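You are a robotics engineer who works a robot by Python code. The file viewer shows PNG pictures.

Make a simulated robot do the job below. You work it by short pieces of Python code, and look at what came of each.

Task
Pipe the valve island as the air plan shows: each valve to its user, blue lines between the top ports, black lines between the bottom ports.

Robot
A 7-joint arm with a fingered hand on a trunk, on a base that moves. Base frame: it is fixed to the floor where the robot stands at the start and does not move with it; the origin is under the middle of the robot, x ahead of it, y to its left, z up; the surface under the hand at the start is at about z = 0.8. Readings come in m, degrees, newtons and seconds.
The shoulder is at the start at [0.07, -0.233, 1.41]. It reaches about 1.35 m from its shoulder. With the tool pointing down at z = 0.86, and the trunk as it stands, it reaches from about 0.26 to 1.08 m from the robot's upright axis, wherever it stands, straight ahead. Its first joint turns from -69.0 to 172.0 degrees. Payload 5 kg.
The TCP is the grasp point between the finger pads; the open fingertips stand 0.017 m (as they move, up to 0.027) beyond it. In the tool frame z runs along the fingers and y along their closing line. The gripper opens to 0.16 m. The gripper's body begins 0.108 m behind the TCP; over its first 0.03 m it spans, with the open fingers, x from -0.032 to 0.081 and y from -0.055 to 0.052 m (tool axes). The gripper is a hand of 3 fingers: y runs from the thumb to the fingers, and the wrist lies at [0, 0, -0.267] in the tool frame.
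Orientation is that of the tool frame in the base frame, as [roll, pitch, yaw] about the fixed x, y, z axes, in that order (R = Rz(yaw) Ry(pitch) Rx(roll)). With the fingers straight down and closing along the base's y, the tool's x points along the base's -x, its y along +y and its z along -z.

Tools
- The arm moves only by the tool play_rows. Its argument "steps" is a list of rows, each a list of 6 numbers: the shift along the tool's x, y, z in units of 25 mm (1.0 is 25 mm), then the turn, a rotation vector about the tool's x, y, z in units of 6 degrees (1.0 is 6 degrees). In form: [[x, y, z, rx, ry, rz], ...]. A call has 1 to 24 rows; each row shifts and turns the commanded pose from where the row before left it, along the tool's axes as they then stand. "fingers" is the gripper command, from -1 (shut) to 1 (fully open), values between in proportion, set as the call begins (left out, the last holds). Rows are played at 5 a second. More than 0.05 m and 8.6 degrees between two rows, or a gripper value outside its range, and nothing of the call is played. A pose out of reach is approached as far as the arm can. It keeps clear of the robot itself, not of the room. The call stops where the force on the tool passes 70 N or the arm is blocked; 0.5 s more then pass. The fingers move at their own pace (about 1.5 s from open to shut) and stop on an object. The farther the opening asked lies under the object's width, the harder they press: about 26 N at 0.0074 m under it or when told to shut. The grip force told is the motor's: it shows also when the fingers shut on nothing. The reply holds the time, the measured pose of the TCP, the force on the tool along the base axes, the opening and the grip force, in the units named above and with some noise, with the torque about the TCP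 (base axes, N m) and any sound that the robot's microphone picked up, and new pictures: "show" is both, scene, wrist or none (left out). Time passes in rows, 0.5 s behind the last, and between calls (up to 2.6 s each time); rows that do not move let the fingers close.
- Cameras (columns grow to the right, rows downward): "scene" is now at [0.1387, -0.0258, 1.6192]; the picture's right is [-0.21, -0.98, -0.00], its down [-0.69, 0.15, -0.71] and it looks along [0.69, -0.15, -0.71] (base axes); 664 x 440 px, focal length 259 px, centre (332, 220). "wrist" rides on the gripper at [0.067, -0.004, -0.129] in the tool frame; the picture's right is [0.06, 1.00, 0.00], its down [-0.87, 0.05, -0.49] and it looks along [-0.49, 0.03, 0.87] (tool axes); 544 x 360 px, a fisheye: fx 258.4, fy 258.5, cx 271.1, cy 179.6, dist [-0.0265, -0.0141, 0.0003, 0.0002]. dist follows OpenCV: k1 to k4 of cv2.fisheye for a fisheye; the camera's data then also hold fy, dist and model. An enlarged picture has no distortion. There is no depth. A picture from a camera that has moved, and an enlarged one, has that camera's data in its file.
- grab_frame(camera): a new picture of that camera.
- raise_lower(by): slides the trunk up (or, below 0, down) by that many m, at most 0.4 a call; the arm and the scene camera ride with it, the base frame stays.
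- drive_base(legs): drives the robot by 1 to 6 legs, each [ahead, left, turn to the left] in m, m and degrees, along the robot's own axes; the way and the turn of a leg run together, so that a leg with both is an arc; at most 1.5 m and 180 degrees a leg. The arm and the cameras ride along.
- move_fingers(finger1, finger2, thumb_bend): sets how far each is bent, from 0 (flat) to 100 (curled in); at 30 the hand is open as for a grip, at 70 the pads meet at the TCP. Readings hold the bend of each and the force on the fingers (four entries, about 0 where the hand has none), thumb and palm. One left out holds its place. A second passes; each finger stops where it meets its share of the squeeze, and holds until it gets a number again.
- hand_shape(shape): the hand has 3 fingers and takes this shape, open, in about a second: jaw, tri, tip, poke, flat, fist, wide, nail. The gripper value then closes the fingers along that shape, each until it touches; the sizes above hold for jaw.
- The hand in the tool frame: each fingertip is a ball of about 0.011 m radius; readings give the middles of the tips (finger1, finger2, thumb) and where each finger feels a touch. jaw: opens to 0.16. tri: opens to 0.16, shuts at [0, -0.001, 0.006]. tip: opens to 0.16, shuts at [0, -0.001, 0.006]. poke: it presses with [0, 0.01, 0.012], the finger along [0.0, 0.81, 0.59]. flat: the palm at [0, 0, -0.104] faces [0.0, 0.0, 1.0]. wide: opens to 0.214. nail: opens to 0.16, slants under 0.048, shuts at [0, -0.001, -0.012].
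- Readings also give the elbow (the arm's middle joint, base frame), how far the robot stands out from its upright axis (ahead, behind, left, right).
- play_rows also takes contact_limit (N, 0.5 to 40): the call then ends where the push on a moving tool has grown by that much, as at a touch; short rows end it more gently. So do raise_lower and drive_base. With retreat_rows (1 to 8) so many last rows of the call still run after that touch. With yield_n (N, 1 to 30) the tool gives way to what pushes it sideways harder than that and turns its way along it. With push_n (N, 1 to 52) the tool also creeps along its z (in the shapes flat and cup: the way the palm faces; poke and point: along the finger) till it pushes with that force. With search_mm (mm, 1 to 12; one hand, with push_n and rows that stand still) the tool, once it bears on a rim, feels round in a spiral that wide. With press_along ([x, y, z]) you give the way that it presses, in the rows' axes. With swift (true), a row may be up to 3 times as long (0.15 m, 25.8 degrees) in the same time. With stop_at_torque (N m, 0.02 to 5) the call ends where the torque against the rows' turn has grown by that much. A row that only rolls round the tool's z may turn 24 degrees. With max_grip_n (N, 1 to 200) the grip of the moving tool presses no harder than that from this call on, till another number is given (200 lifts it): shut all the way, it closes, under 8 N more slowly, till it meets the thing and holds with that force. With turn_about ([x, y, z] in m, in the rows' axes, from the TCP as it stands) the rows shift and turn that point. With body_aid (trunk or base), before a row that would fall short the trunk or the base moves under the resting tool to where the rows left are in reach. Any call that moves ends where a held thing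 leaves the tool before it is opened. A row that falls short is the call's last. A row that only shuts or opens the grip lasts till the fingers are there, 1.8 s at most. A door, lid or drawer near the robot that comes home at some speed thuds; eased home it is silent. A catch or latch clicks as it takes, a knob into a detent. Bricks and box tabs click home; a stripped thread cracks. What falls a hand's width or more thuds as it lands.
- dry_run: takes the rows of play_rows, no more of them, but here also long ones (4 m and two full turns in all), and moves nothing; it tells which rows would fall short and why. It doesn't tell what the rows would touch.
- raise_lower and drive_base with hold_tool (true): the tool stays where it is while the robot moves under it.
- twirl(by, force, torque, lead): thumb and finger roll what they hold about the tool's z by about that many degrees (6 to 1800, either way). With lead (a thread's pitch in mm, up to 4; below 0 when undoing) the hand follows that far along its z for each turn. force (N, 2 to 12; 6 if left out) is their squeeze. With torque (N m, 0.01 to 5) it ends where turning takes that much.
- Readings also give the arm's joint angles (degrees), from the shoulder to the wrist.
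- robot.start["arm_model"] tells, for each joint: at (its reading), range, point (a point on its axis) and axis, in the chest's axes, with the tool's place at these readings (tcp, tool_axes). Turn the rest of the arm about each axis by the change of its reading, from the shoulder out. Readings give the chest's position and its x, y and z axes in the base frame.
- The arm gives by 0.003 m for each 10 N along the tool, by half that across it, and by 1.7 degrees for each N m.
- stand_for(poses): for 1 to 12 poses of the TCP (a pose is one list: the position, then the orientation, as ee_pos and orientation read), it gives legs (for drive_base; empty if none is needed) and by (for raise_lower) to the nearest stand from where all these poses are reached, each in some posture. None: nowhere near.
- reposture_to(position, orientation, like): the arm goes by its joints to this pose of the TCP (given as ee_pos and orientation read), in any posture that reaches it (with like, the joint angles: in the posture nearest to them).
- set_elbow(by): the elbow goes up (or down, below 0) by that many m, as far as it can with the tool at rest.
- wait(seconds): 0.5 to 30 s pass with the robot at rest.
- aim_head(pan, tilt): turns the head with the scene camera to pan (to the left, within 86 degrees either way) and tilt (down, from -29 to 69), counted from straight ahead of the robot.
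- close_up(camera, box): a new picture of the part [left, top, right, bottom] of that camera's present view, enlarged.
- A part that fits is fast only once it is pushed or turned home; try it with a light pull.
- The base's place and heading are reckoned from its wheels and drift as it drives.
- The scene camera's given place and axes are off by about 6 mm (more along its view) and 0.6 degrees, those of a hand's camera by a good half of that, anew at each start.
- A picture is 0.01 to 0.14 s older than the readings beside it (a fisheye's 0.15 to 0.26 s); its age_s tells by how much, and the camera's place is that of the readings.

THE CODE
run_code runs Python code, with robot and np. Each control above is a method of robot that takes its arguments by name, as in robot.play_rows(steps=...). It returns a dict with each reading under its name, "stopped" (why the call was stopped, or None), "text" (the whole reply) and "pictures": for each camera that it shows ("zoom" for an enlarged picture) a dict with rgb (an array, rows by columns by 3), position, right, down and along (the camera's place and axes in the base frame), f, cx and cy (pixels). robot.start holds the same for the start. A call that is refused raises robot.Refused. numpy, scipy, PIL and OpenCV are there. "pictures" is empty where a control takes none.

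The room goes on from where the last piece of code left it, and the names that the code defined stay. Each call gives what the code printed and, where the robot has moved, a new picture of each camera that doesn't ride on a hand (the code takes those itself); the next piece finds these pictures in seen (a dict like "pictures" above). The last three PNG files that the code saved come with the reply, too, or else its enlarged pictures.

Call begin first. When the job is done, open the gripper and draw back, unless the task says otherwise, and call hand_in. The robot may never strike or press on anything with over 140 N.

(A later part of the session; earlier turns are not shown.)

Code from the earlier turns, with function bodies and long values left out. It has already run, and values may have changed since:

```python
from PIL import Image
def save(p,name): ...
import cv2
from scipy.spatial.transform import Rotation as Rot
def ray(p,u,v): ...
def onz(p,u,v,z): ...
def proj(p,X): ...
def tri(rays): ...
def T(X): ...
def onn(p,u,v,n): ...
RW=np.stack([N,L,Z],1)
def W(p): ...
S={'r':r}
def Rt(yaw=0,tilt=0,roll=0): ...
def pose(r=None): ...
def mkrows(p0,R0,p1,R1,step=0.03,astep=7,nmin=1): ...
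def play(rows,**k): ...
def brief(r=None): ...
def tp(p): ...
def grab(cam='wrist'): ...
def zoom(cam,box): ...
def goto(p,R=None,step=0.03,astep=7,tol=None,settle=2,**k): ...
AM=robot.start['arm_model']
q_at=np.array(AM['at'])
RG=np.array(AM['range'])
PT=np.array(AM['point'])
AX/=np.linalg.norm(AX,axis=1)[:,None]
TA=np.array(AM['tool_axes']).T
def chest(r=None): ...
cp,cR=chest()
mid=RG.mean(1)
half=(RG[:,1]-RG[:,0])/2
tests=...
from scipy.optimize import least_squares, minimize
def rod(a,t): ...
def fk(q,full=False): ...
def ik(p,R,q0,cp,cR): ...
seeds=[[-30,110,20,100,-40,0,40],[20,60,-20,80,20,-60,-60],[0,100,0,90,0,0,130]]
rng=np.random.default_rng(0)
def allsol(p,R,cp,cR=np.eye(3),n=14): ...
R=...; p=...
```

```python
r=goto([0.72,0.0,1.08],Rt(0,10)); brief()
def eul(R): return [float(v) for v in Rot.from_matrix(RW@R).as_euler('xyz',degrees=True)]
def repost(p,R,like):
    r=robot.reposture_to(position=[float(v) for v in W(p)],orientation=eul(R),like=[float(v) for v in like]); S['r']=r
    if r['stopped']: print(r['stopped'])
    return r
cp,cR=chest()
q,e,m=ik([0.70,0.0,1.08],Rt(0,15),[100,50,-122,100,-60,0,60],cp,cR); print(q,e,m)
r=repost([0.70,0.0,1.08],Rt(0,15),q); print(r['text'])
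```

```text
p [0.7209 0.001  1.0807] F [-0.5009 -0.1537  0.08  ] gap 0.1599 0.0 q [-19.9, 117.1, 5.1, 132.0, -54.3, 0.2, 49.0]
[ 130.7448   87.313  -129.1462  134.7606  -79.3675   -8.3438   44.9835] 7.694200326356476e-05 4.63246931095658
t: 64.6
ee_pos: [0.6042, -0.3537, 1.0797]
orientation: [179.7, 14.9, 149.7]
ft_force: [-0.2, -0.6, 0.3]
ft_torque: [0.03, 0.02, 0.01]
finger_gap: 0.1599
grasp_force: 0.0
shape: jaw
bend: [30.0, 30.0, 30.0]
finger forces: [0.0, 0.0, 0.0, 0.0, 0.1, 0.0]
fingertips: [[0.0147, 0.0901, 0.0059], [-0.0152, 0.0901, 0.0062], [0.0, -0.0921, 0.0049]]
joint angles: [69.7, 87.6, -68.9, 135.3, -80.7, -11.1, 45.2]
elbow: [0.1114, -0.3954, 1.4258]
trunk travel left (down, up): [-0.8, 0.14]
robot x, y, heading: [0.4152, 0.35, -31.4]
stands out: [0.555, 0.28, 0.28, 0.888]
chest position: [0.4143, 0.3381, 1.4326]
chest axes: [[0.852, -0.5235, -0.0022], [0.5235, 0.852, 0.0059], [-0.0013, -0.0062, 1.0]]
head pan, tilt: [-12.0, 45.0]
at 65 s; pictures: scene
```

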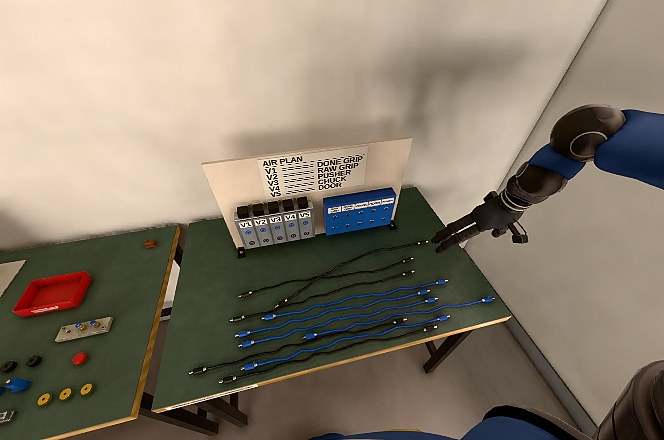

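```python
PORT={}
for i in range(5):
    for k,z_ in (('b',0.884),('t',0.944)):
        PORT['V%d%s'%(i+1,k)]=np.array([1.008,0.632-0.052*i,z_])
        PORT['U%d%s'%(i+1,k)]=np.array([1.008,0.309-0.052*i,z_])
def zoomat(X,h=45,w=None):
    w=w or grab(); u,v=proj(w,X)[0]
    u=np.clip(u,h,544-h);v=np.clip(v,h,360-h)
    return zoom('wrist',[round(u)-h,round(v)-h,round(u)+h,round(v)+h])
def findport(z,X,rad=0.015):
    u,v=proj(z,X)[0]; dist=np.linalg.norm(X-z['position']); s=z['f']/dist
    g=cv2.GaussianBlur(z['rgb'].astype(np.float32).max(2),(0,0),1.2)
    n,lab,st,ce=cv2.connectedComponentsWithStats((g<45).astype(np.uint8))
    best=None; A=np.pi*(0.003*s)**2
    for i in range(1,n):
        a=st[i,4]
        if not(0.3*A<a<1.6*A): continue
        cnt=cv2.findContours((lab==i).astype(np.uint8),cv2.RETR_EXTERNAL,cv2.CHAIN_APPROX_NONE)[0][0]
        if len(cnt)<8: continue
        (cx,cy),(e1,e2),_=cv2.fitEllipse(cnt)
        fill=a/(np.pi*(e1+1)*(e2+1)/4)
        d=np.hypot(ce[i][0]-u,ce[i][1]-v)
        if 0.9<fill<1.1 and min(e1,e2)/max(e1,e2)>0.35 and d<rad*s and (best is None or d<best[0]): best=(d,ce[i],max(e1,e2)/s)
    return best
OBS=[]
def survey():
    w=grab(); p,R=pose(); c=0
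    for k,X in PORT.items():
        u,v=proj(w,X)[0]
        if 150<u<385 and 40<v<300:
            z=zoomat(X,45,w); b=findport(z,X)
            if b is not None:
                o,d=ray(z,*b[1]); OBS.append((k,o,d,R,b[2])); c+=1
    print(c,end=' '); brief(); return w
ims=[]
for p_,R_ in [([0.90,0.2,0.95],Rt(0,35)),([0.94,0.2,0.92],Rt(0,5)),([0.90,0.24,0.93],Rt(-25,25)),([0.90,0.17,0.93],Rt(25,25)),([0.94,0.28,0.93],Rt(0,25)),([0.94,0.14,0.92],Rt(0,25))]:
    goto(p_,R_,settle=3); ims.append(survey()['rgb'])
Image.fromarray(np.vstack([np.hstack(ims[:2]),np.hstack(ims[2:4]),np.hstack(ims[4:])])).save('a.png')
```

```text
10 p [0.903  0.1985 0.9517] F [ 0.8785  0.4786 -0.23  ] gap 0.1599 0.0 q [60.8, 59.3, -75.7, 124.1, -65.7, -47.9, 48.3]
8 p [0.938  0.2001 0.9193] F [-0.1448  0.0891 -0.32  ] gap 0.1599 0.0 q [79.9, 48.0, -91.6, 102.5, -78.9, -12.9, 51.9]
8 p [0.9003 0.2419 0.9274] F [-0.3855 -0.4106 -0.22  ] gap 0.1599 0.1 q [94.6, 40.9, -115.5, 119.2, -73.7, -32.5, 101.5]
9 p [0.8977 0.1687 0.9326] F [-0.2144 -0.1484  0.07  ] gap 0.1599 0.1 q [96.5, 62.8, -116.6, 119.2, -47.4, -18.8, 23.1]
6 p [0.939  0.2798 0.9278] F [ 0.3527 -0.0487  0.1   ] gap 0.1599 0.0 q [94.9, 43.9, -114.3, 117.0, -60.2, -29.7, 67.0]
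6 p [0.9418 0.1408 0.9192] F [ 0.0412 -0.2886 -0.49  ] gap 0.1599 0.1 q [94.7, 57.7, -116.3, 114.7, -52.1, -27.0, 48.9]
at 78 s; pictures: scene, a.png
```

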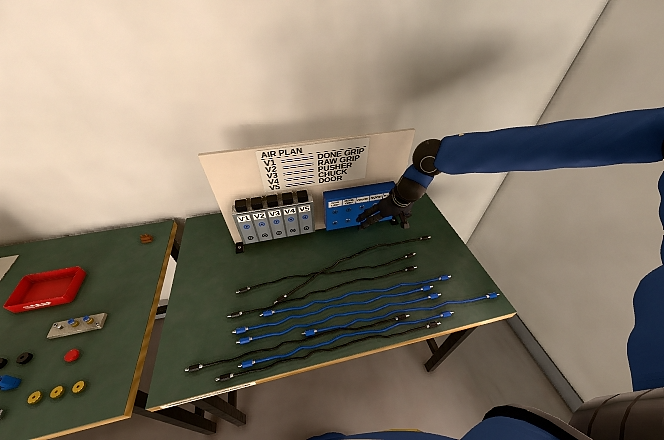

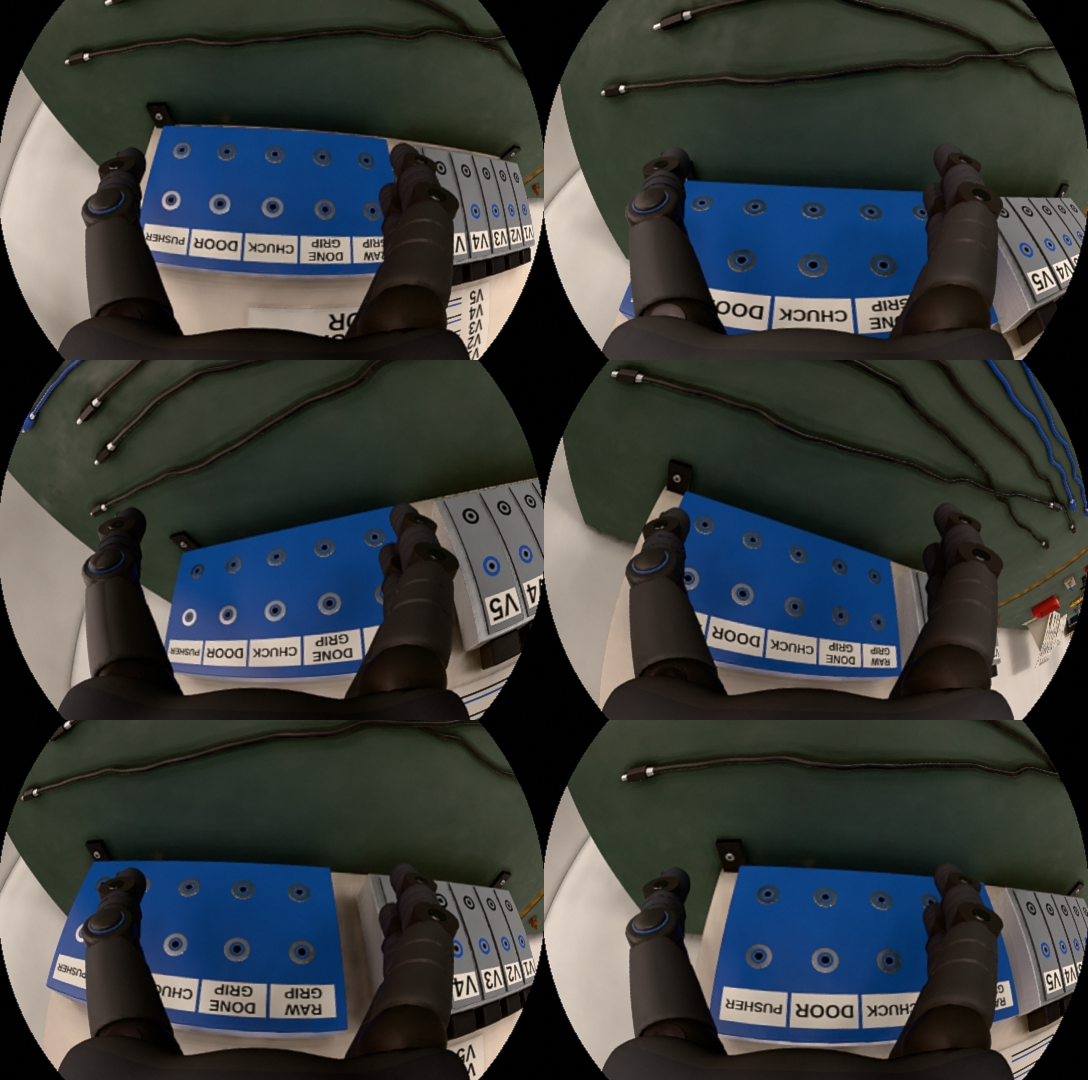

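```python
ims=[]
for p_,R_ in [([0.90,0.37,0.95],Rt(0,35)),([0.94,0.45,0.92],Rt(0,8)),([0.90,0.56,0.93],Rt(-25,25)),([0.90,0.49,0.93],Rt(25,25)),([0.94,0.59,0.93],Rt(0,25)),([0.94,0.52,0.92],Rt(0,40))]:
    goto(p_,R_,settle=3); ims.append(survey()['rgb'])
Image.fromarray(np.vstack([np.hstack(ims[:2]),np.hstack(ims[2:4]),np.hstack(ims[4:])])).save('a.png')
keys=list(PORT)
def res(x):
    dt=x[:3];dR=Rot.from_rotvec(x[3:6]).as_matrix();P=x[6:].reshape(-1,3);o_=[]
    for k,o,d,R,_ in OBS:
        o2=o+R@dt;d2=R@dR@R.T@d;o_.append(np.cross(P[keys.index(k)]-o2,d2))
    return np.r_[np.concatenate(o_)*1000,dt*100,x[3:6]*50]
s=least_squares(res,np.r_[np.zeros(6),np.array([PORT[k] for k in keys]).ravel()],loss='soft_l1')
print(s.x[:3],np.degrees(s.x[3:6]),np.sqrt(np.mean(s.fun**2)))
for k,P in zip(keys,s.x[6:].reshape(-1,3)): print(k,P,sum(o[0]==k for o in OBS))
print(np.median([o[4] for o in OBS]))
```

```text
8 p [0.9022 0.3709 0.9498] F [-0.1233  0.3101 -0.11  ] gap 0.1599 0.0 q [91.2, 34.5, -114.6, 123.5, -65.8, -47.2, 83.6]
goto err 0.004737920490329524 0.3189065985251641
5 p [0.9369 0.4499 0.9236] F [-0.1757  0.0826 -0.07  ] gap 0.1599 0.0 q [89.8, 24.7, -107.4, 102.0, -70.6, -11.6, 75.3]
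8 p [0.8997 0.5566 0.9295] F [ 0.1924 -0.2698 -0.18  ] gap 0.1599 0.1 q [90.0, 6.3, -112.0, 104.0, -82.7, -26.9, 124.3]
9 p [0.9009 0.4918 0.9302] F [-0.0777 -0.0454 -0.03  ] gap 0.1599 0.0 q [92.1, 27.0, -115.7, 115.4, -52.8, -29.9, 55.3]
6 p [0.9383 0.5913 0.9306] F [ 0.417  -0.2775 -0.08  ] gap 0.1599 0.0 q [91.3, 10.2, -111.5, 103.6, -69.7, -29.1, 91.6]
7 p [0.9424 0.5177 0.9199] F [ 0.1583  0.0462 -0.04  ] gap 0.1599 0.1 q [91.2, 15.1, -118.0, 112.5, -67.6, -49.1, 95.8]
[ 0.0081  0.0027 -0.0041] [ 0.0757 -0.0566  0.2702] 0.38150994108621744
V1b [0.9986 0.6292 0.8758] 2
U1b [1.0037 0.3113 0.8731] 6
V1t [0.9985 0.6291 0.9352] 2
U1t [1.0041 0.3117 0.9334] 4
V2b [0.9986 0.5774 0.8752] 4
U2b [1.0037 0.259  0.8732] 6
V2t [0.9988 0.5774 0.9346] 4
U2t [1.0039 0.259  0.9334] 6
V3b [0.9984 0.526  0.8755] 5
U3b [1.003  0.2069 0.8737] 6
V3t [0.9988 0.5258 0.9346] 4
U3t [1.0033 0.2069 0.9336] 6
V4b [0.9982 0.4747 0.8755] 5
U4b [1.002  0.1548 0.8743] 5
V4t [0.9982 0.4746 0.9347] 5
U4t [1.0023 0.1547 0.934 ] 5
V5b [0.9983 0.4233 0.8755] 5
U5b [1.0021 0.1031 0.8743] 5
V5t [0.9984 0.4233 0.9348] 3
U5t [0.9964 0.1053 0.936 ] 2
0.006968021666216866
at 91 s; pictures: scene, a.png
```

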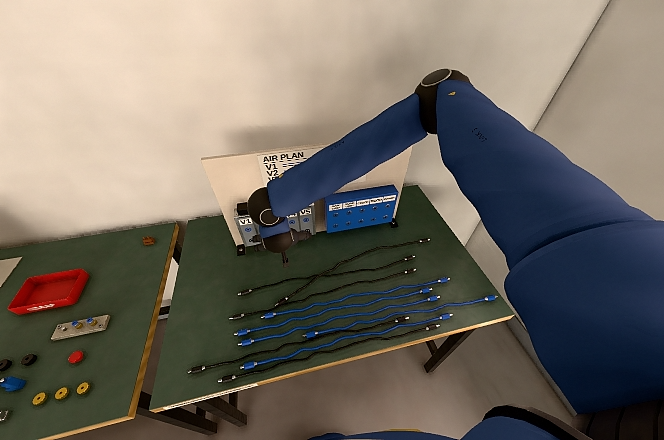

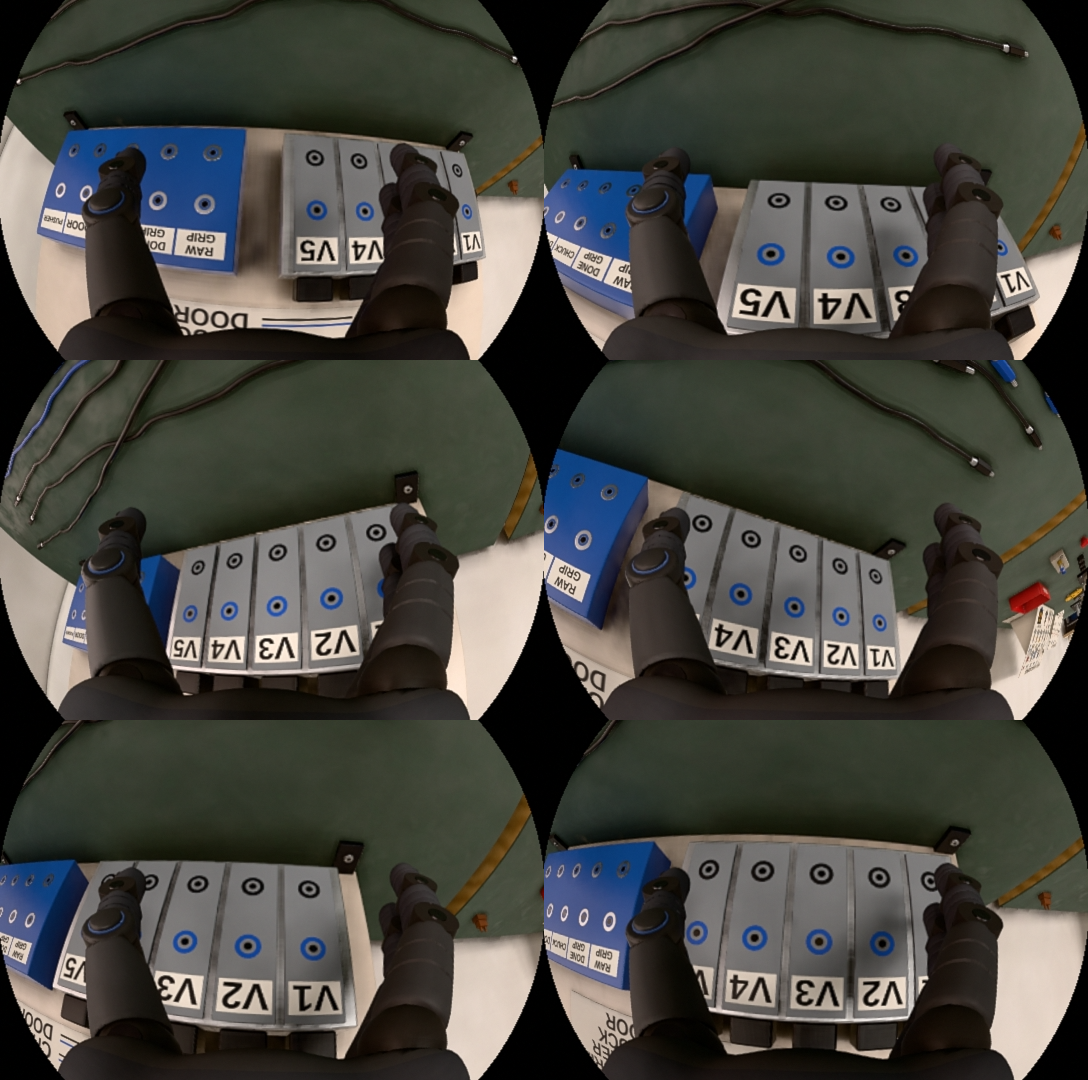

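```python
CAL0=s.x[:6].copy()
goto([0.80,0.4,0.95],Rt(0,0))
def corr(z,cal,R=None):
    R=pose()[1] if R is None else R
    M=R@Rot.from_rotvec(cal[3:6]).as_matrix()@R.T; q=dict(z)
    q['position']=z['position']+R@cal[:3]
    for k in ['right','down','along']: q[k]=M@z[k]
    return q
def drawtips(z,cal,col,im):
    p,R=pose(); zc=corr(z,cal)
    for t in S['r']['fingertips']:
        X=p+R@np.array(t); u,v=proj(zc,X)[0]; rr=z['f']*0.011/((X-zc['position'])@zc['along'])
        cv2.circle(im,(int(u),int(v)),int(rr),col,1)
def gam(im,g=0.55): return (255*(im/255.)**g).astype(np.uint8)
ims=[]
for sh in ['tip','nail']:
    S['r']=robot.hand_shape(shape=sh)
    play([[0]*6]*3,fingers=-0.8); play([[0]*6]*3)
    z=zoom('wrist',[200,105,340,245]); im=gam(z['rgb']); drawtips(z,np.zeros(6),(255,0,0),im); drawtips(z,CAL0,(0,255,0),im); ims.append(im)
Image.fromarray(np.hstack(ims)).save('a.png')
```

```text
at 104 s; pictures: scene, a.png
```

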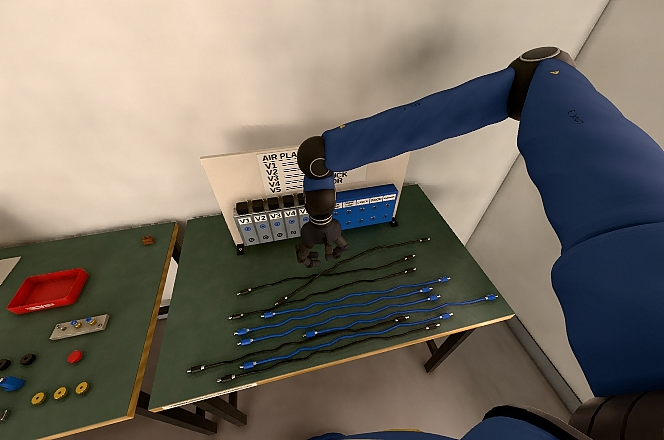

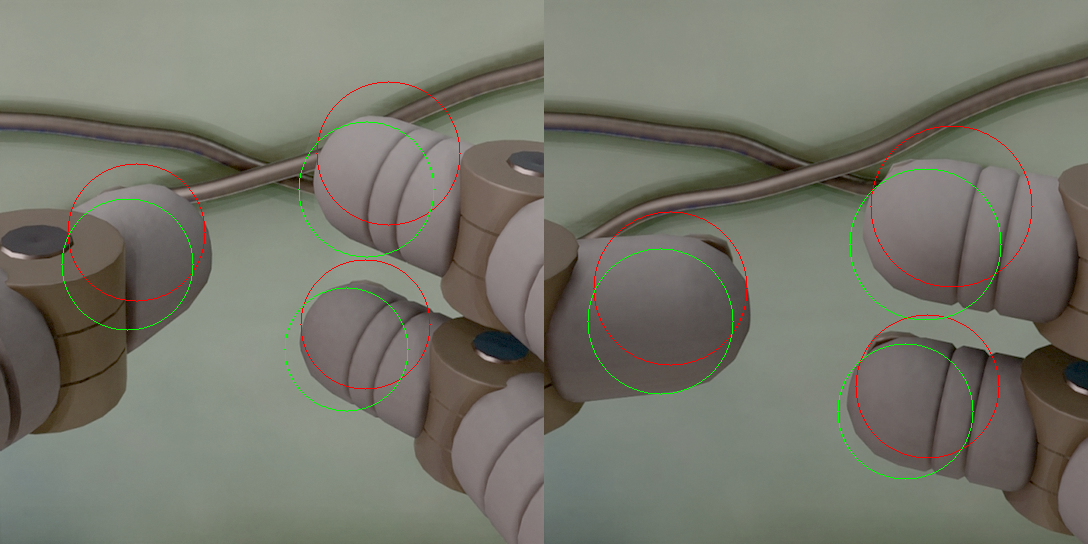

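```python
p,R=pose(); FT=[]
for t,uv in zip([[0.015,0.018,-0.011],[-0.015,0.018,-0.011],[0,-0.0199,-0.0125]],[(935-544,230),(915-544,402),(672-544,316)]):
    o,d=ray(z,*uv); FT.append((np.array(t),R.T@(o-p),R.T@d))
print(S['r']['fingertips'])
def grid(x):
    P={}
    for b,off in (('V',0),('U',1)):
        c=x[3*off:3*off+3]; a=x[6]
        for i in range(5):
            for k,dz in (('b',0),('t',x[8])):
                P['%s%d%s'%(b,i+1,k)]=c+np.array([np.sin(a),-np.cos(a),0])*x[7]*(i-2)+np.array([0,0,dz])
    return P
def res(x):
    dt=x[:3];dR=Rot.from_rotvec(x[3:6]).as_matrix();P=grid(x[6:]);o_=[]
    for k,o,d,R,_ in OBS:
        o_.append(np.cross(P[k]-o-R@dt,R@dR@R.T@d))
    for t,o,d in FT: o_.append(2*np.cross(t-o-dt,dR@d))
    return np.r_[np.concatenate(o_)*1000,dt*200,x[3:6]*100]
s=least_squares(res,np.r_[CAL0,1,0.526,0.875,1,0.207,0.875,0,0.052,0.06],loss='soft_l1',x_scale=0.01)
print(s.x[:3],np.degrees(s.x[3:6]),s.x[6:],np.sqrt(np.mean(s.fun**2)), s.fun[-15:])
CAL=s.x[:6].copy(); PORT=grid(s.x[6:])
E=s.fun[:3*len(OBS)].reshape(-1,3); print(np.linalg.norm(E,axis=1).round(1))
```

```text
[[0.0149, 0.0184, -0.0123], [-0.0152, 0.0186, -0.0118], [0.0, -0.0199, -0.0127]]
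[ 0.0072  0.0008 -0.0045] [-0.014  -0.022   0.2025] [ 0.9992  0.5247  0.8759  1.0029  0.2056  0.8749 -0.0034  0.0517  0.0597] 0.5047210606851802 [-0.1558  1.0273 -0.2416 -0.7824 -0.0588 -0.5575 -0.0437 -0.3914 -0.0844  1.4322  0.1515 -0.9    -0.0244 -0.0384  0.3534]
[0.3 0.2 0.2 0.2 0.3 0.5 0.4 0.5 0.3 0.4 0.8 1.1 0.8 1.5 1.5 1.9 2.  2.  0.5 0.3 0.2 0.2 0.3 0.2 0.4 0.1 0.  0.2 0.2 0.4 0.3 0.5 0.4 0.5 0.3 1.6 1.6 1.5 1.4
 1.4 1.3 0.8 0.8 0.7 0.7 0.7 0.7 1.3 1.3 0.9 0.9 0.7 0.6 1.  0.7 0.3 0.6 0.3 1.  0.7 1.4 1.4 1.1 1.2 0.8 0.9 0.6 0.9 0.4 0.  0.5 0.1 0.8 0.1 1.1 0.6 1.7 0.5
 0.6 0.6 0.6 0.6 0.4 0.8 0.9 0.8 1.  0.5 0.8 0.2]
at 104 s; pictures: none, as the robot has not moved
```

```python
_grab,_zoom=grab,zoom
def grab(cam='wrist'):
    z=_grab(cam); return corr(z,CAL) if cam=='wrist' else z
def zoom(cam,box):
    z=_zoom(cam,box); return corr(z,CAL) if cam=='wrist' else z
def ortho(z,c,hn,hl,res=0.001,zz=0.807):
    # picture: up = +n, left = +l
    ns=c[0]+hn-np.arange(int(round(2*hn/res))+1)*res; ls=c[1]+hl-np.arange(int(round(2*hl/res))+1)*res
    A,B=np.meshgrid(ns,ls,indexing='ij'); X=np.stack([A.ravel(),B.ravel(),np.full(A.size,zz)],1)
    uv=proj(z,X).reshape(*A.shape,2).astype(np.float32)
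    uv[(((X-z['position'])@z['along'])<0.01).reshape(A.shape)]=-10
    return cv2.remap(z['rgb'],uv[...,0],uv[...,1],cv2.INTER_LINEAR)
def gridlines(im,c,hn,hl,res,st=0.1):
    im=im.copy()
    for n_ in np.arange(np.ceil((c[0]-hn)/st)*st,c[0]+hn,st):
        y=int(round((c[0]+hn-n_)/res)); cv2.line(im,(0,y),(8,y),(255,255,0),1); cv2.putText(im,'%.2f'%n_,(10,y+4),0,0.4,(255,255,0))
    for l_ in np.arange(np.ceil((c[1]-hl)/st)*st,c[1]+hl,st):
        x=int(round((c[1]+hl-l_)/res)); cv2.line(im,(x,0),(x,8),(255,255,0),1); cv2.putText(im,'%.2f'%l_,(x-14,20),0,0.4,(255,255,0))
        for n_ in np.arange(np.ceil((c[0]-hn)/st)*st,c[0]+hn,st): cv2.circle(im,(x,int(round((c[0]+hn-n_)/res))),1,(255,255,0),-1)
    return im
def scenemap(name='map.png',c=(0.79,0.34),hn=0.26,hl=0.56,res=0.001):
    s_=grab('scene'); out=None
    for l0 in (0.72,0.47,0.22,-0.03):
      for n0 in (0.66,0.92):
        pts=proj(s_,[[n0+a,l0+b,0.807] for a in (-.14,.14) for b in (-.19,.19)])
        x0,y0=np.maximum(pts.min(0),0);x1,y1=np.minimum(pts.max(0),[664,440])
        im=ortho(zoom('scene',[x0,y0,x1,y1]),c,hn,hl,res)
        m=cv2.erode((im.sum(2)>0).astype(np.uint8),np.ones((5,5)))>0
        if out is None: out=im
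        else: out[m]=im[m]
    Image.fromarray(gridlines(gam(out,0.75),c,hn,hl,res)).save(name); return out
S['r']=robot.hand_shape(shape='tip')
goto([0.85,-0.04,0.95],Rt(-45,0)); goto([0.91,-0.04,0.88],Rt(-90,0),tol=0.002,fingers=-0.3); brief()
scenemap()
z=zoomat(np.array([0.905,-0.04,0.807]),60); save(z,'b.png')
```

```text
p [ 0.9107 -0.0402  0.8805] F [-0.3676 -0.3422  0.03  ] gap 0.0564 0.1 q [88.5, 60.5, -109.0, 91.9, -70.0, -2.0, 120.0]
at 111 s; pictures: scene, map.png, b.png
```

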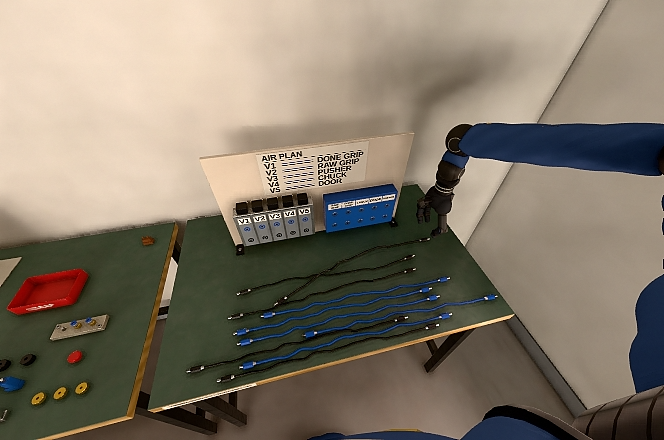

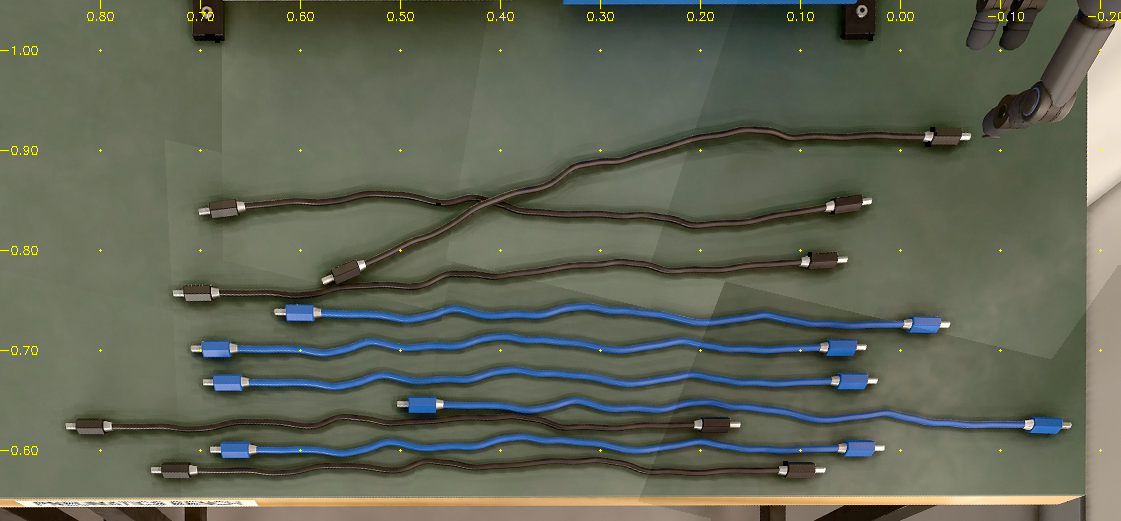

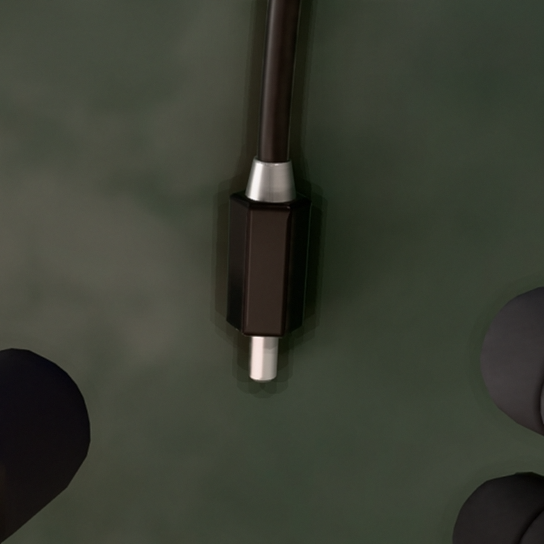

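```python
tip=onz(z,263,378,0.807); fe=onz(z,273,163,0.807); print(tip,fe,np.linalg.norm(tip-fe))
ax=(tip-fe)/np.linalg.norm(tip-fe); yaw=np.degrees(np.arctan2(ax[1],ax[0])); print(yaw)
c=fe+ax*0.0125   # thumb 5.5 mm ahead of the body's rear edge
goto([c[0],c[1],0.835],Rt(yaw),tol=0.0008,fingers=-0.6); brief()
r=play([[0,0,0.08,0,0,0]]*12,contact_limit=3); brief(); print(r['text'])
play([[0]*6]*3); brief()
z=zoom('wrist',[200,95,340,235]); Image.fromarray(gam(z['rgb'])).save('a.png')
def szoom(X=None,h=22):
    s_=grab('scene'); X=pose()[0] if X is None else X; u,v=proj(s_,X)[0]; return zoom('scene',[u-h*1.5,v-h,u+h*1.5,v+h])
Image.fromarray(gam(szoom()['rgb'],0.7)).save('b.png')
```

```text
[ 0.9037 -0.0601  0.807 ] [ 0.9036 -0.0152  0.807 ] 0.04490057234583185
-89.93871870758711
p [ 0.9044 -0.027   0.8359] F [ 0.1075 -0.3426  0.07  ] gap 0.0318 0.1 q [84.5, 59.3, -108.8, 91.2, -66.7, -3.8, 120.4]
STOPPED stopped in row 11: the force on the tool changed by as much as was asked; the commanded pose now lies on the row's line, as far along as the tool got
p [ 0.9039 -0.0264  0.8186] F [-0.5472  0.1435 -0.4   ] gap 0.0326 0.0 q [83.0, 58.9, -108.6, 90.1, -65.5, -4.1, 119.8]
t: 116.5
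ee_pos: [0.7671, -0.4788, 0.8186]
orientation: [-179.8, 0.2, 59.7]
ft_force: [-0.4, 0.4, -0.4]
ft_torque: [-0.01, -0.01, 0.02]
finger_gap: 0.0326
grasp_force: 0.0
shape: tip
bend: [62.0, 62.0, 62.0]
finger forces: [0.0, 0.1, 0.0, 0.0, 0.1, 0.0]
fingertips: [[0.0152, 0.026, 0.0061], [-0.0153, 0.0256, 0.0067], [0.0001, -0.0281, 0.005]]
joint angles: [83.0, 58.9, -108.6, 90.1, -65.5, -4.1, 119.8]
elbow: [0.381, -0.4469, 1.3663]
joints allow a turn about the tool's z of: [50.0, -300.0]
trunk travel left (down, up): [-0.806, 0.134]
robot x, y, heading: [0.4151, 0.35, -31.4]
stands out: [0.807, 0.28, 0.28, 0.793]
chest position: [0.4164, 0.3369, 1.415]
chest axes: [[0.852, -0.5235, -0.0042], [0.5235, 0.852, 0.0056], [0.0007, -0.007, 1.0]]
head pan, tilt: [-12.0, 45.0]
stopped in row 11: the force on the tool changed by as much as was asked; the commanded pose now lies on the row's line, as far along as the tool got
p [ 0.9037 -0.0264  0.8187] F [ 0.1978  0.1967 -0.42  ] gap 0.0326 0.0 q [83.0, 58.9, -108.6, 90.2, -65.5, -4.2, 119.9]
at 117 s; pictures: scene, a.png, b.png
```

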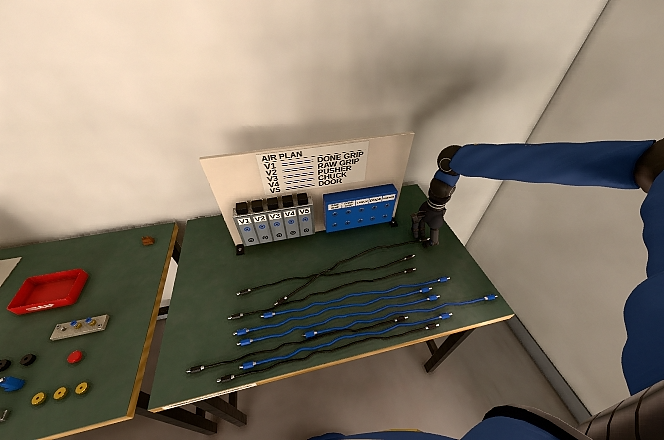

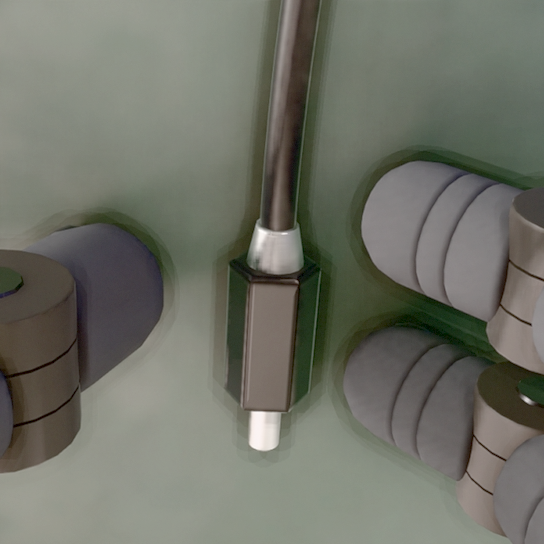

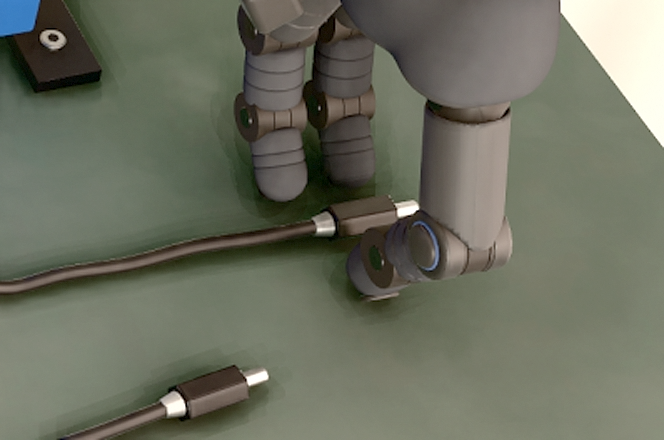

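```python
def hand(): 
    r=S['r']; print('tips',r['fingertips'],'ff',r['finger forces'],'gap',r['finger_gap'],r['grasp_force'], {k:r[k] for k in r if 'touch' in k or 'sound' in k or 'heard' in k})
def look(name='a.png'):
    z=zoom('wrist',[200,95,340,235]); s_=szoom()
    Image.fromarray(np.hstack([gam(z['rgb']),cv2.resize(gam(s_['rgb'],0.7)[:,112:552],(544,544))])).save(name); return z,s_
r=play([[0]*6]*8,fingers=-1,max_grip_n=12); brief(); hand(); print(r['text'])
look('a.png')
r=play([[0,0,-0.2,0,0,0]]*8+[[0]*6]*3); brief(); hand()
look('b.png');
```

```text
p [ 0.9035 -0.0263  0.8191] F [0.1626 0.1182 1.37  ] gap 0.0053 5.1 q [83.0, 58.9, -108.6, 90.2, -65.5, -4.1, 119.9]
tips [[0.0149, 0.0077, 0.0072], [-0.0155, 0.016, 0.0062], [0.0003, -0.0154, 0.0043]] ff [0.2, 1.9, 0.0, 0.0, 5.3, 0.1] gap 0.0053 5.1 {'touch': [None, [-0.0159, 0.0091, 0.0107], [0.0011, -0.0067, 0.0101]]}
t: 119.8
ee_pos: [0.7668, -0.4786, 0.8191]
orientation: [-179.9, 0.2, 59.7]
ft_force: [1.0, -0.5, 1.1]
mean force: [0.2, 0.02, 1.37]
ft_torque: [0.0, 0.02, -0.02]
finger_gap: 0.0053
grasp_force: 5.1
shape: tip
bend: [71.0, 67.0, 68.0]
finger forces: [0.2, 1.9, 0.0, 0.0, 5.3, 0.1]
fingertips: [[0.0149, 0.0077, 0.0072], [-0.0155, 0.016, 0.0062], [0.0003, -0.0154, 0.0043]]
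touch: [-, [-0.0159, 0.0091, 0.0107], [0.0011, -0.0067, 0.0101]]
joint angles: [83.0, 58.9, -108.6, 90.2, -65.5, -4.1, 119.9]
elbow: [0.3835, -0.4461, 1.3654]
joints allow a turn about the tool's z of: [50.0, -300.0]
trunk travel left (down, up): [-0.806, 0.134]
robot x, y, heading: [0.4151, 0.35, -31.4]
stands out: [0.802, 0.28, 0.28, 0.793]
chest position: [0.4162, 0.3372, 1.4151]
chest axes: [[0.852, -0.5235, -0.004], [0.5236, 0.852, 0.0054], [0.0006, -0.0067, 1.0]]
head pan, tilt: [-12.0, 45.0]
STOPPED stopped in row 9: the held thing left the tool; the commanded pose is now the measured one
p [ 0.9033 -0.0274  0.8567] F [-0.3027  0.518   0.2   ] gap 0.0 4.7 q [85.1, 60.1, -107.0, 92.2, -69.0, -3.7, 120.7]
tips [[0.0149, 0.0061, 0.0059], [-0.0143, 0.01, 0.0059], [0.0, -0.0102, 0.0043]] ff [0.0, 0.0, 0.1, 0.0, 0.1, 0.0] gap 0.0 4.7 {}
at 122 s; pictures: scene, a.png, b.png
```

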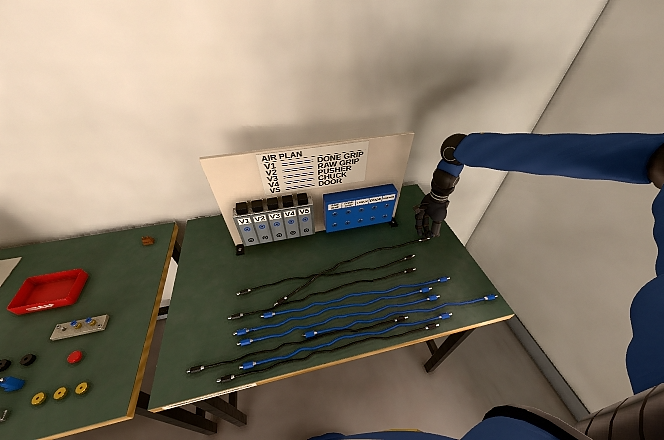

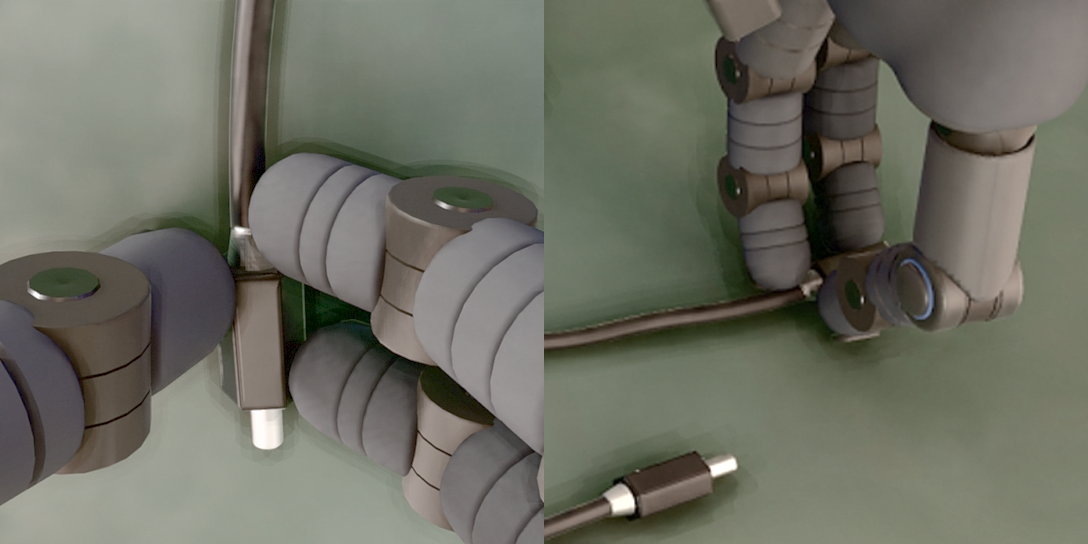

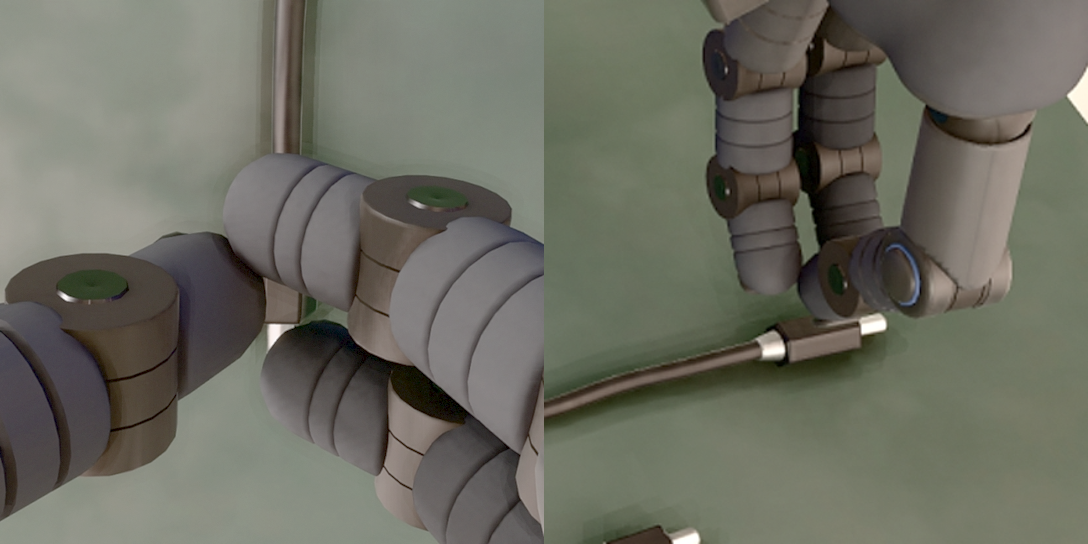

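```python
S['r']=robot.hand_shape(shape='nail')
play([[0]*6]*5,fingers=-0.5,max_grip_n=26)
def zoomH(): return zoom('wrist',[200,85,340,225])
def detect(z,tip0,ax0,zz=0.807,dbg=None,rng_=0.012,da=24):
    # match bright nose + ferrule and dark/blue body in a top-down picture
    res_=0.00025; c=np.array(tip0)-0.023*np.array(ax0); h=0.045
    im=ortho(z,c,h,h,res_,zz).astype(np.float32); mn=im.min(2)
    br=np.clip((mn-np.median(mn)-25)/70,0,1)
    y0=np.degrees(np.arctan2(ax0[1],ax0[0])); best=None; n=im.shape[0]; m=int(0.03/res_)
    A,B=np.meshgrid(-(np.arange(2*m+1)-m)*res_,-(np.arange(2*m+1)-m)*res_,indexing='ij')
    for a in np.arange(y0-da,y0+da+.1,1):
        ca,sa=np.cos(np.radians(a)),np.sin(np.radians(a)); s_=A*ca+B*sa; t_=np.abs(-A*sa+B*ca)
        T_=np.where((np.abs(s_)<0.027)&(t_<0.0075),-0.25,0).astype(np.float32)
        T_[(s_>0.012)&(s_<0.023)&(t_<0.0027)]=1
        T_[(s_>-0.0235)&(s_<-0.0165)&(t_<0.0035+(s_+0.0235)*0.22)]=1
        M=cv2.matchTemplate(br,T_,cv2.TM_CCORR); k=M.shape[0]//2; w=min(k,int(rng_/res_)); M=M[k-w:k+w+1,k-w:k+w+1]
        i,j=np.unravel_index(M.argmax(),M.shape)
        if best is None or M[i,j]>best[0]: best=(M[i,j],a,c+np.array([-(i-w)*res_,-(j-w)*res_,0]))
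    sc,a,c=best; c[2]=zz; ax=np.array([np.cos(np.radians(a)),np.sin(np.radians(a)),0])
    return c+0.023*ax,ax,sc
def overlay(z,tip,ax,im=None,col=(255,0,0)):
    im=gam(z['rgb']).copy() if im is None else im
    v=tip-z['position']; s_=np.cross(ax,v); s_/=np.linalg.norm(s_)
    prof=[(0,0.002),(0.001,0.00275),(0.012,0.00275),(0.012,0.008),(0.0395,0.008),(0.0395,0.005),(0.0465,0.0035)]
    P=[tip-ax*a+s_*b for a,b in prof]+[tip-ax*a-s_*b for a,b in prof[::-1]]
    cv2.polylines(im,[(proj(z,np.array(P))*16).astype(np.int32)],True,col,1,cv2.LINE_AA,4); return im
play([[0]*6]*2)
z=zoomat(tip-0.02*ax,55); tip,ax,sc=detect(z,tip,ax); print(tip,ax,sc); ov=overlay(z,tip,ax)
yaw=np.degrees(np.arctan2(ax[1],ax[0])); c=tip-ax*0.033
goto([c[0],c[1],0.82],Rt(yaw),tol=0.0008,fingers=-0.65); brief()
r=play([[0,0,0.08,0,0,0]]*12,contact_limit=3); brief(); hand()
z,s_=look('a.png'); Image.fromarray(ov).save('b.png')
```

```text
[ 0.907  -0.0648  0.807 ] [ 0.036  -0.9994  0.    ] 1182.3965
p [ 0.9092 -0.0327  0.8199] F [-0.0231  0.0792  0.14  ] gap 0.0281 0.1 q [82.1, 59.2, -107.1, 89.2, -65.7, -3.8, 116.3]
STOPPED stopped in row 12: the force on the tool changed by as much as was asked; the commanded pose now lies on the row's line, as far along as the tool got
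p [ 0.9086 -0.0345  0.7995] F [ 0.1805 -0.7053 -0.3   ] gap 0.0283 0.0 q [80.3, 58.5, -107.0, 87.9, -64.2, -4.2, 115.6]
tips [[0.015, 0.0246, -0.0125], [-0.0146, 0.0241, -0.0118], [0.0002, -0.0264, -0.0132]] ff [0.0, 0.3, 0.1, 0.0, 0.0, 0.0] gap 0.0283 0.0 {}
at 133 s; pictures: scene, a.png, b.png
```

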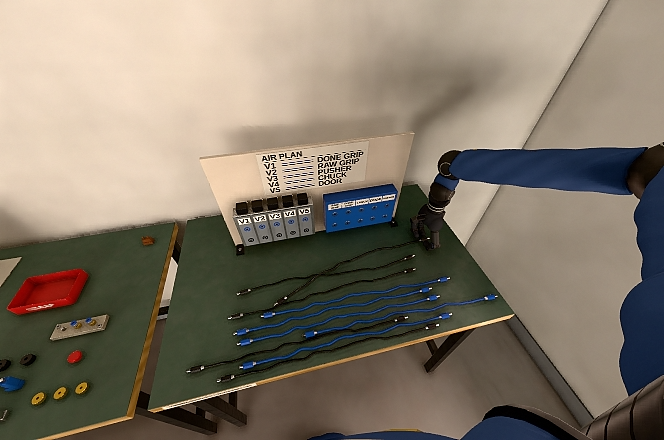

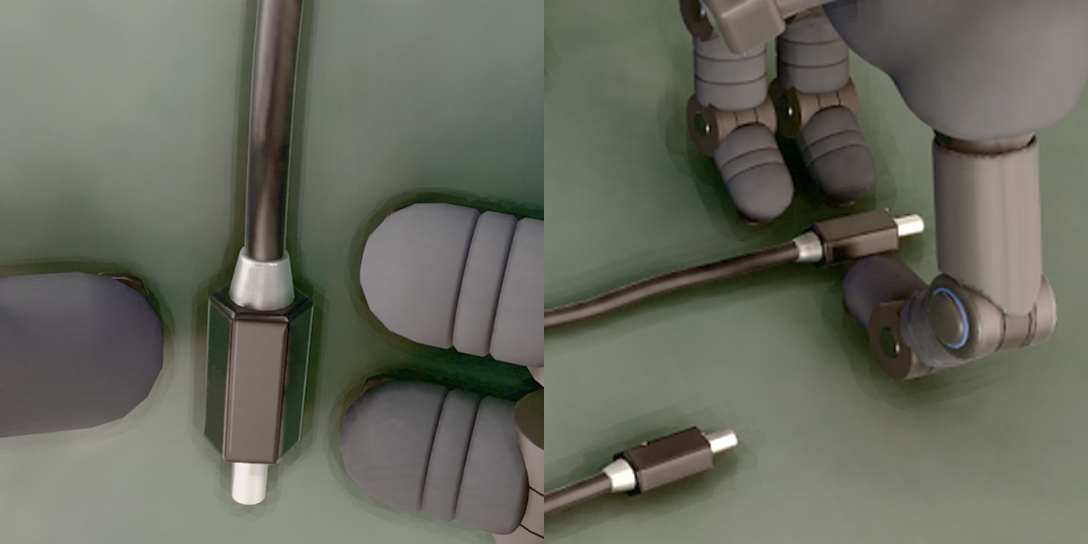

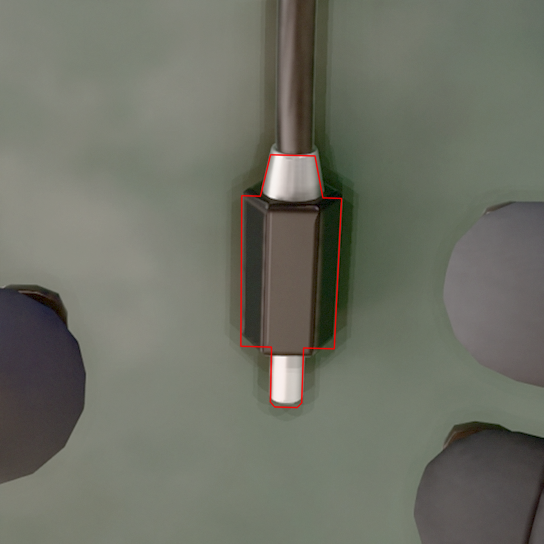

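```python
r=play([[0]*6]*8,fingers=-1,max_grip_n=5,push_n=3); brief(); hand()
look('a.png')
r=play([[0,0,-0.2,0,0,0]]*8+[[0]*6]*3); brief(); hand()
look('b.png');
```

```text
p [ 0.9076 -0.0331  0.7987] F [-0.2771 -0.0808  2.96  ] gap 0.0083 5.0 q [80.2, 58.6, -107.0, 87.8, -64.2, -4.2, 115.5]
tips [[0.0155, 0.0115, -0.0118], [-0.015, 0.0143, -0.0117], [-0.0005, -0.0176, -0.0121]] ff [1.4, 2.7, 0.1, 0.0, 5.9, 0.0] gap 0.0083 5.0 {'touch': [[0.0089, 0.0082, -0.0075], [-0.015, 0.007, -0.0071], [-0.0012, -0.0108, -0.0074]]}
p [ 0.9087 -0.0329  0.8389] F [-0.3091  0.4101 -0.05  ] gap 0.008 5.5 q [82.4, 59.9, -105.4, 90.0, -67.7, -3.8, 116.4]
tips [[0.0155, 0.0115, -0.0118], [-0.015, 0.0143, -0.0117], [-0.0005, -0.0176, -0.0121]] ff [1.0, 1.9, 0.0, 0.0, 3.6, 0.1] gap 0.008 5.5 {'touch': [[0.0084, 0.007, -0.0084], [-0.0146, 0.0065, -0.0081], [-0.0016, -0.0082, -0.008]]}
at 137 s; pictures: scene, a.png, b.png
```

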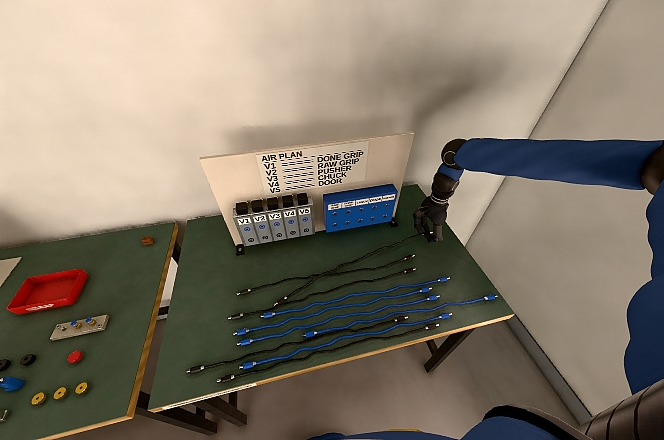

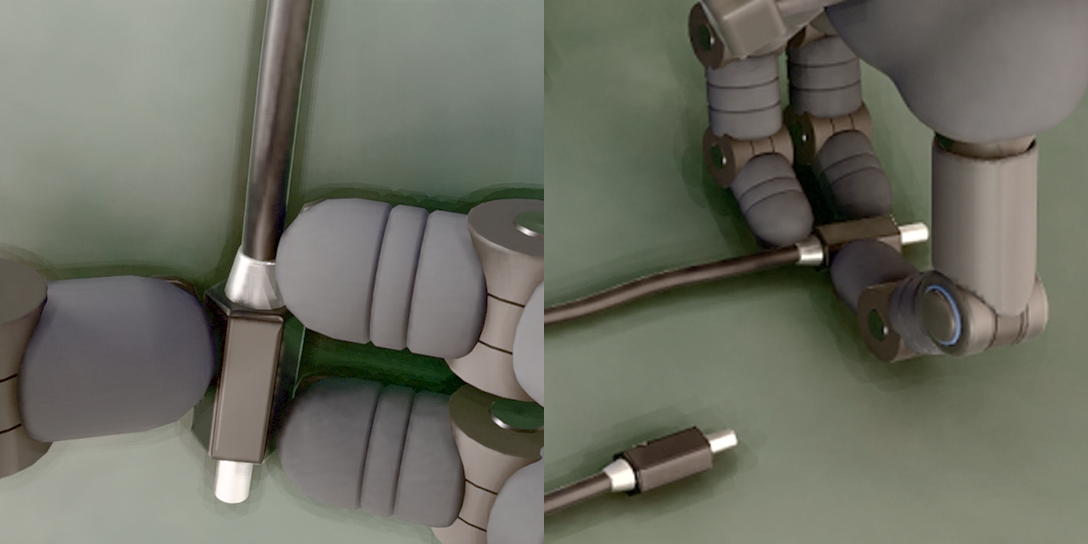

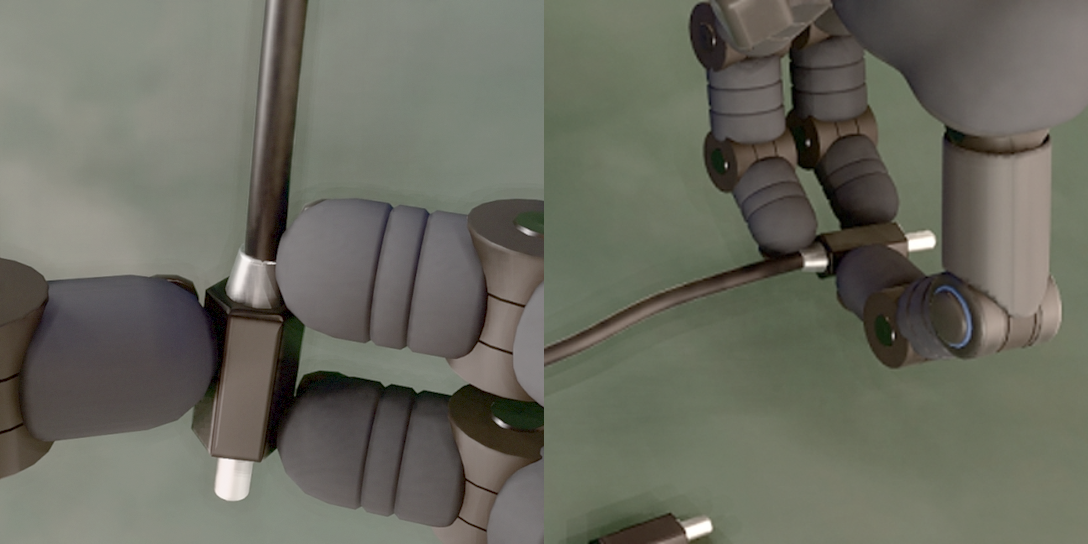

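```python
DH=np.diag([-1.,1,-1])
def inhandpic(z):
    p,R=pose(); q=dict(z); M=DH@R.T
    q['position']=M@(z['position']-p)
    for k in ['right','down','along']: q[k]=M@z[k]
    return q
def inhand(zz=0.006,name=None):
    z=inhandpic(zoom('wrist',[215,125,325,235]))
    t,a,sc=detect(z,[0.033,-0.002,zz],[1,0,0],zz=zz,rng_=0.008)
    im=overlay(z,t,a)
    if name: Image.fromarray(im).save(name)
    print('in hand tip',t,'yaw',round(np.degrees(np.arctan2(a[1],a[0])),1),'score',round(sc))
    return DH@t,DH@a,im
inhand(name='a.png')
r=play([[0]*6]*6,fingers=-1,max_grip_n=12); brief(); hand()
th,ah,_=inhand(name='b.png')
```

```text
in hand tip [ 0.0317 -0.0064  0.006 ] yaw -4.0 score 965
p [ 0.9087 -0.0329  0.8389] F [-0.0528  0.3282 -0.32  ] gap 0.0078 4.7 q [82.4, 59.9, -105.4, 90.0, -67.7, -3.9, 116.4]
tips [[0.0155, 0.0115, -0.0118], [-0.015, 0.0143, -0.0117], [-0.0005, -0.0176, -0.0121]] ff [0.9, 2.2, 0.0, 0.0, 3.8, 0.1] gap 0.0078 4.7 {'touch': [[0.0078, 0.0068, -0.0084], [-0.0154, 0.0061, -0.0075], [-0.0018, -0.0094, -0.0078]]}
in hand tip [ 0.0317 -0.0064  0.006 ] yaw -4.0 score 983
at 139 s; pictures: scene, a.png, b.png
```

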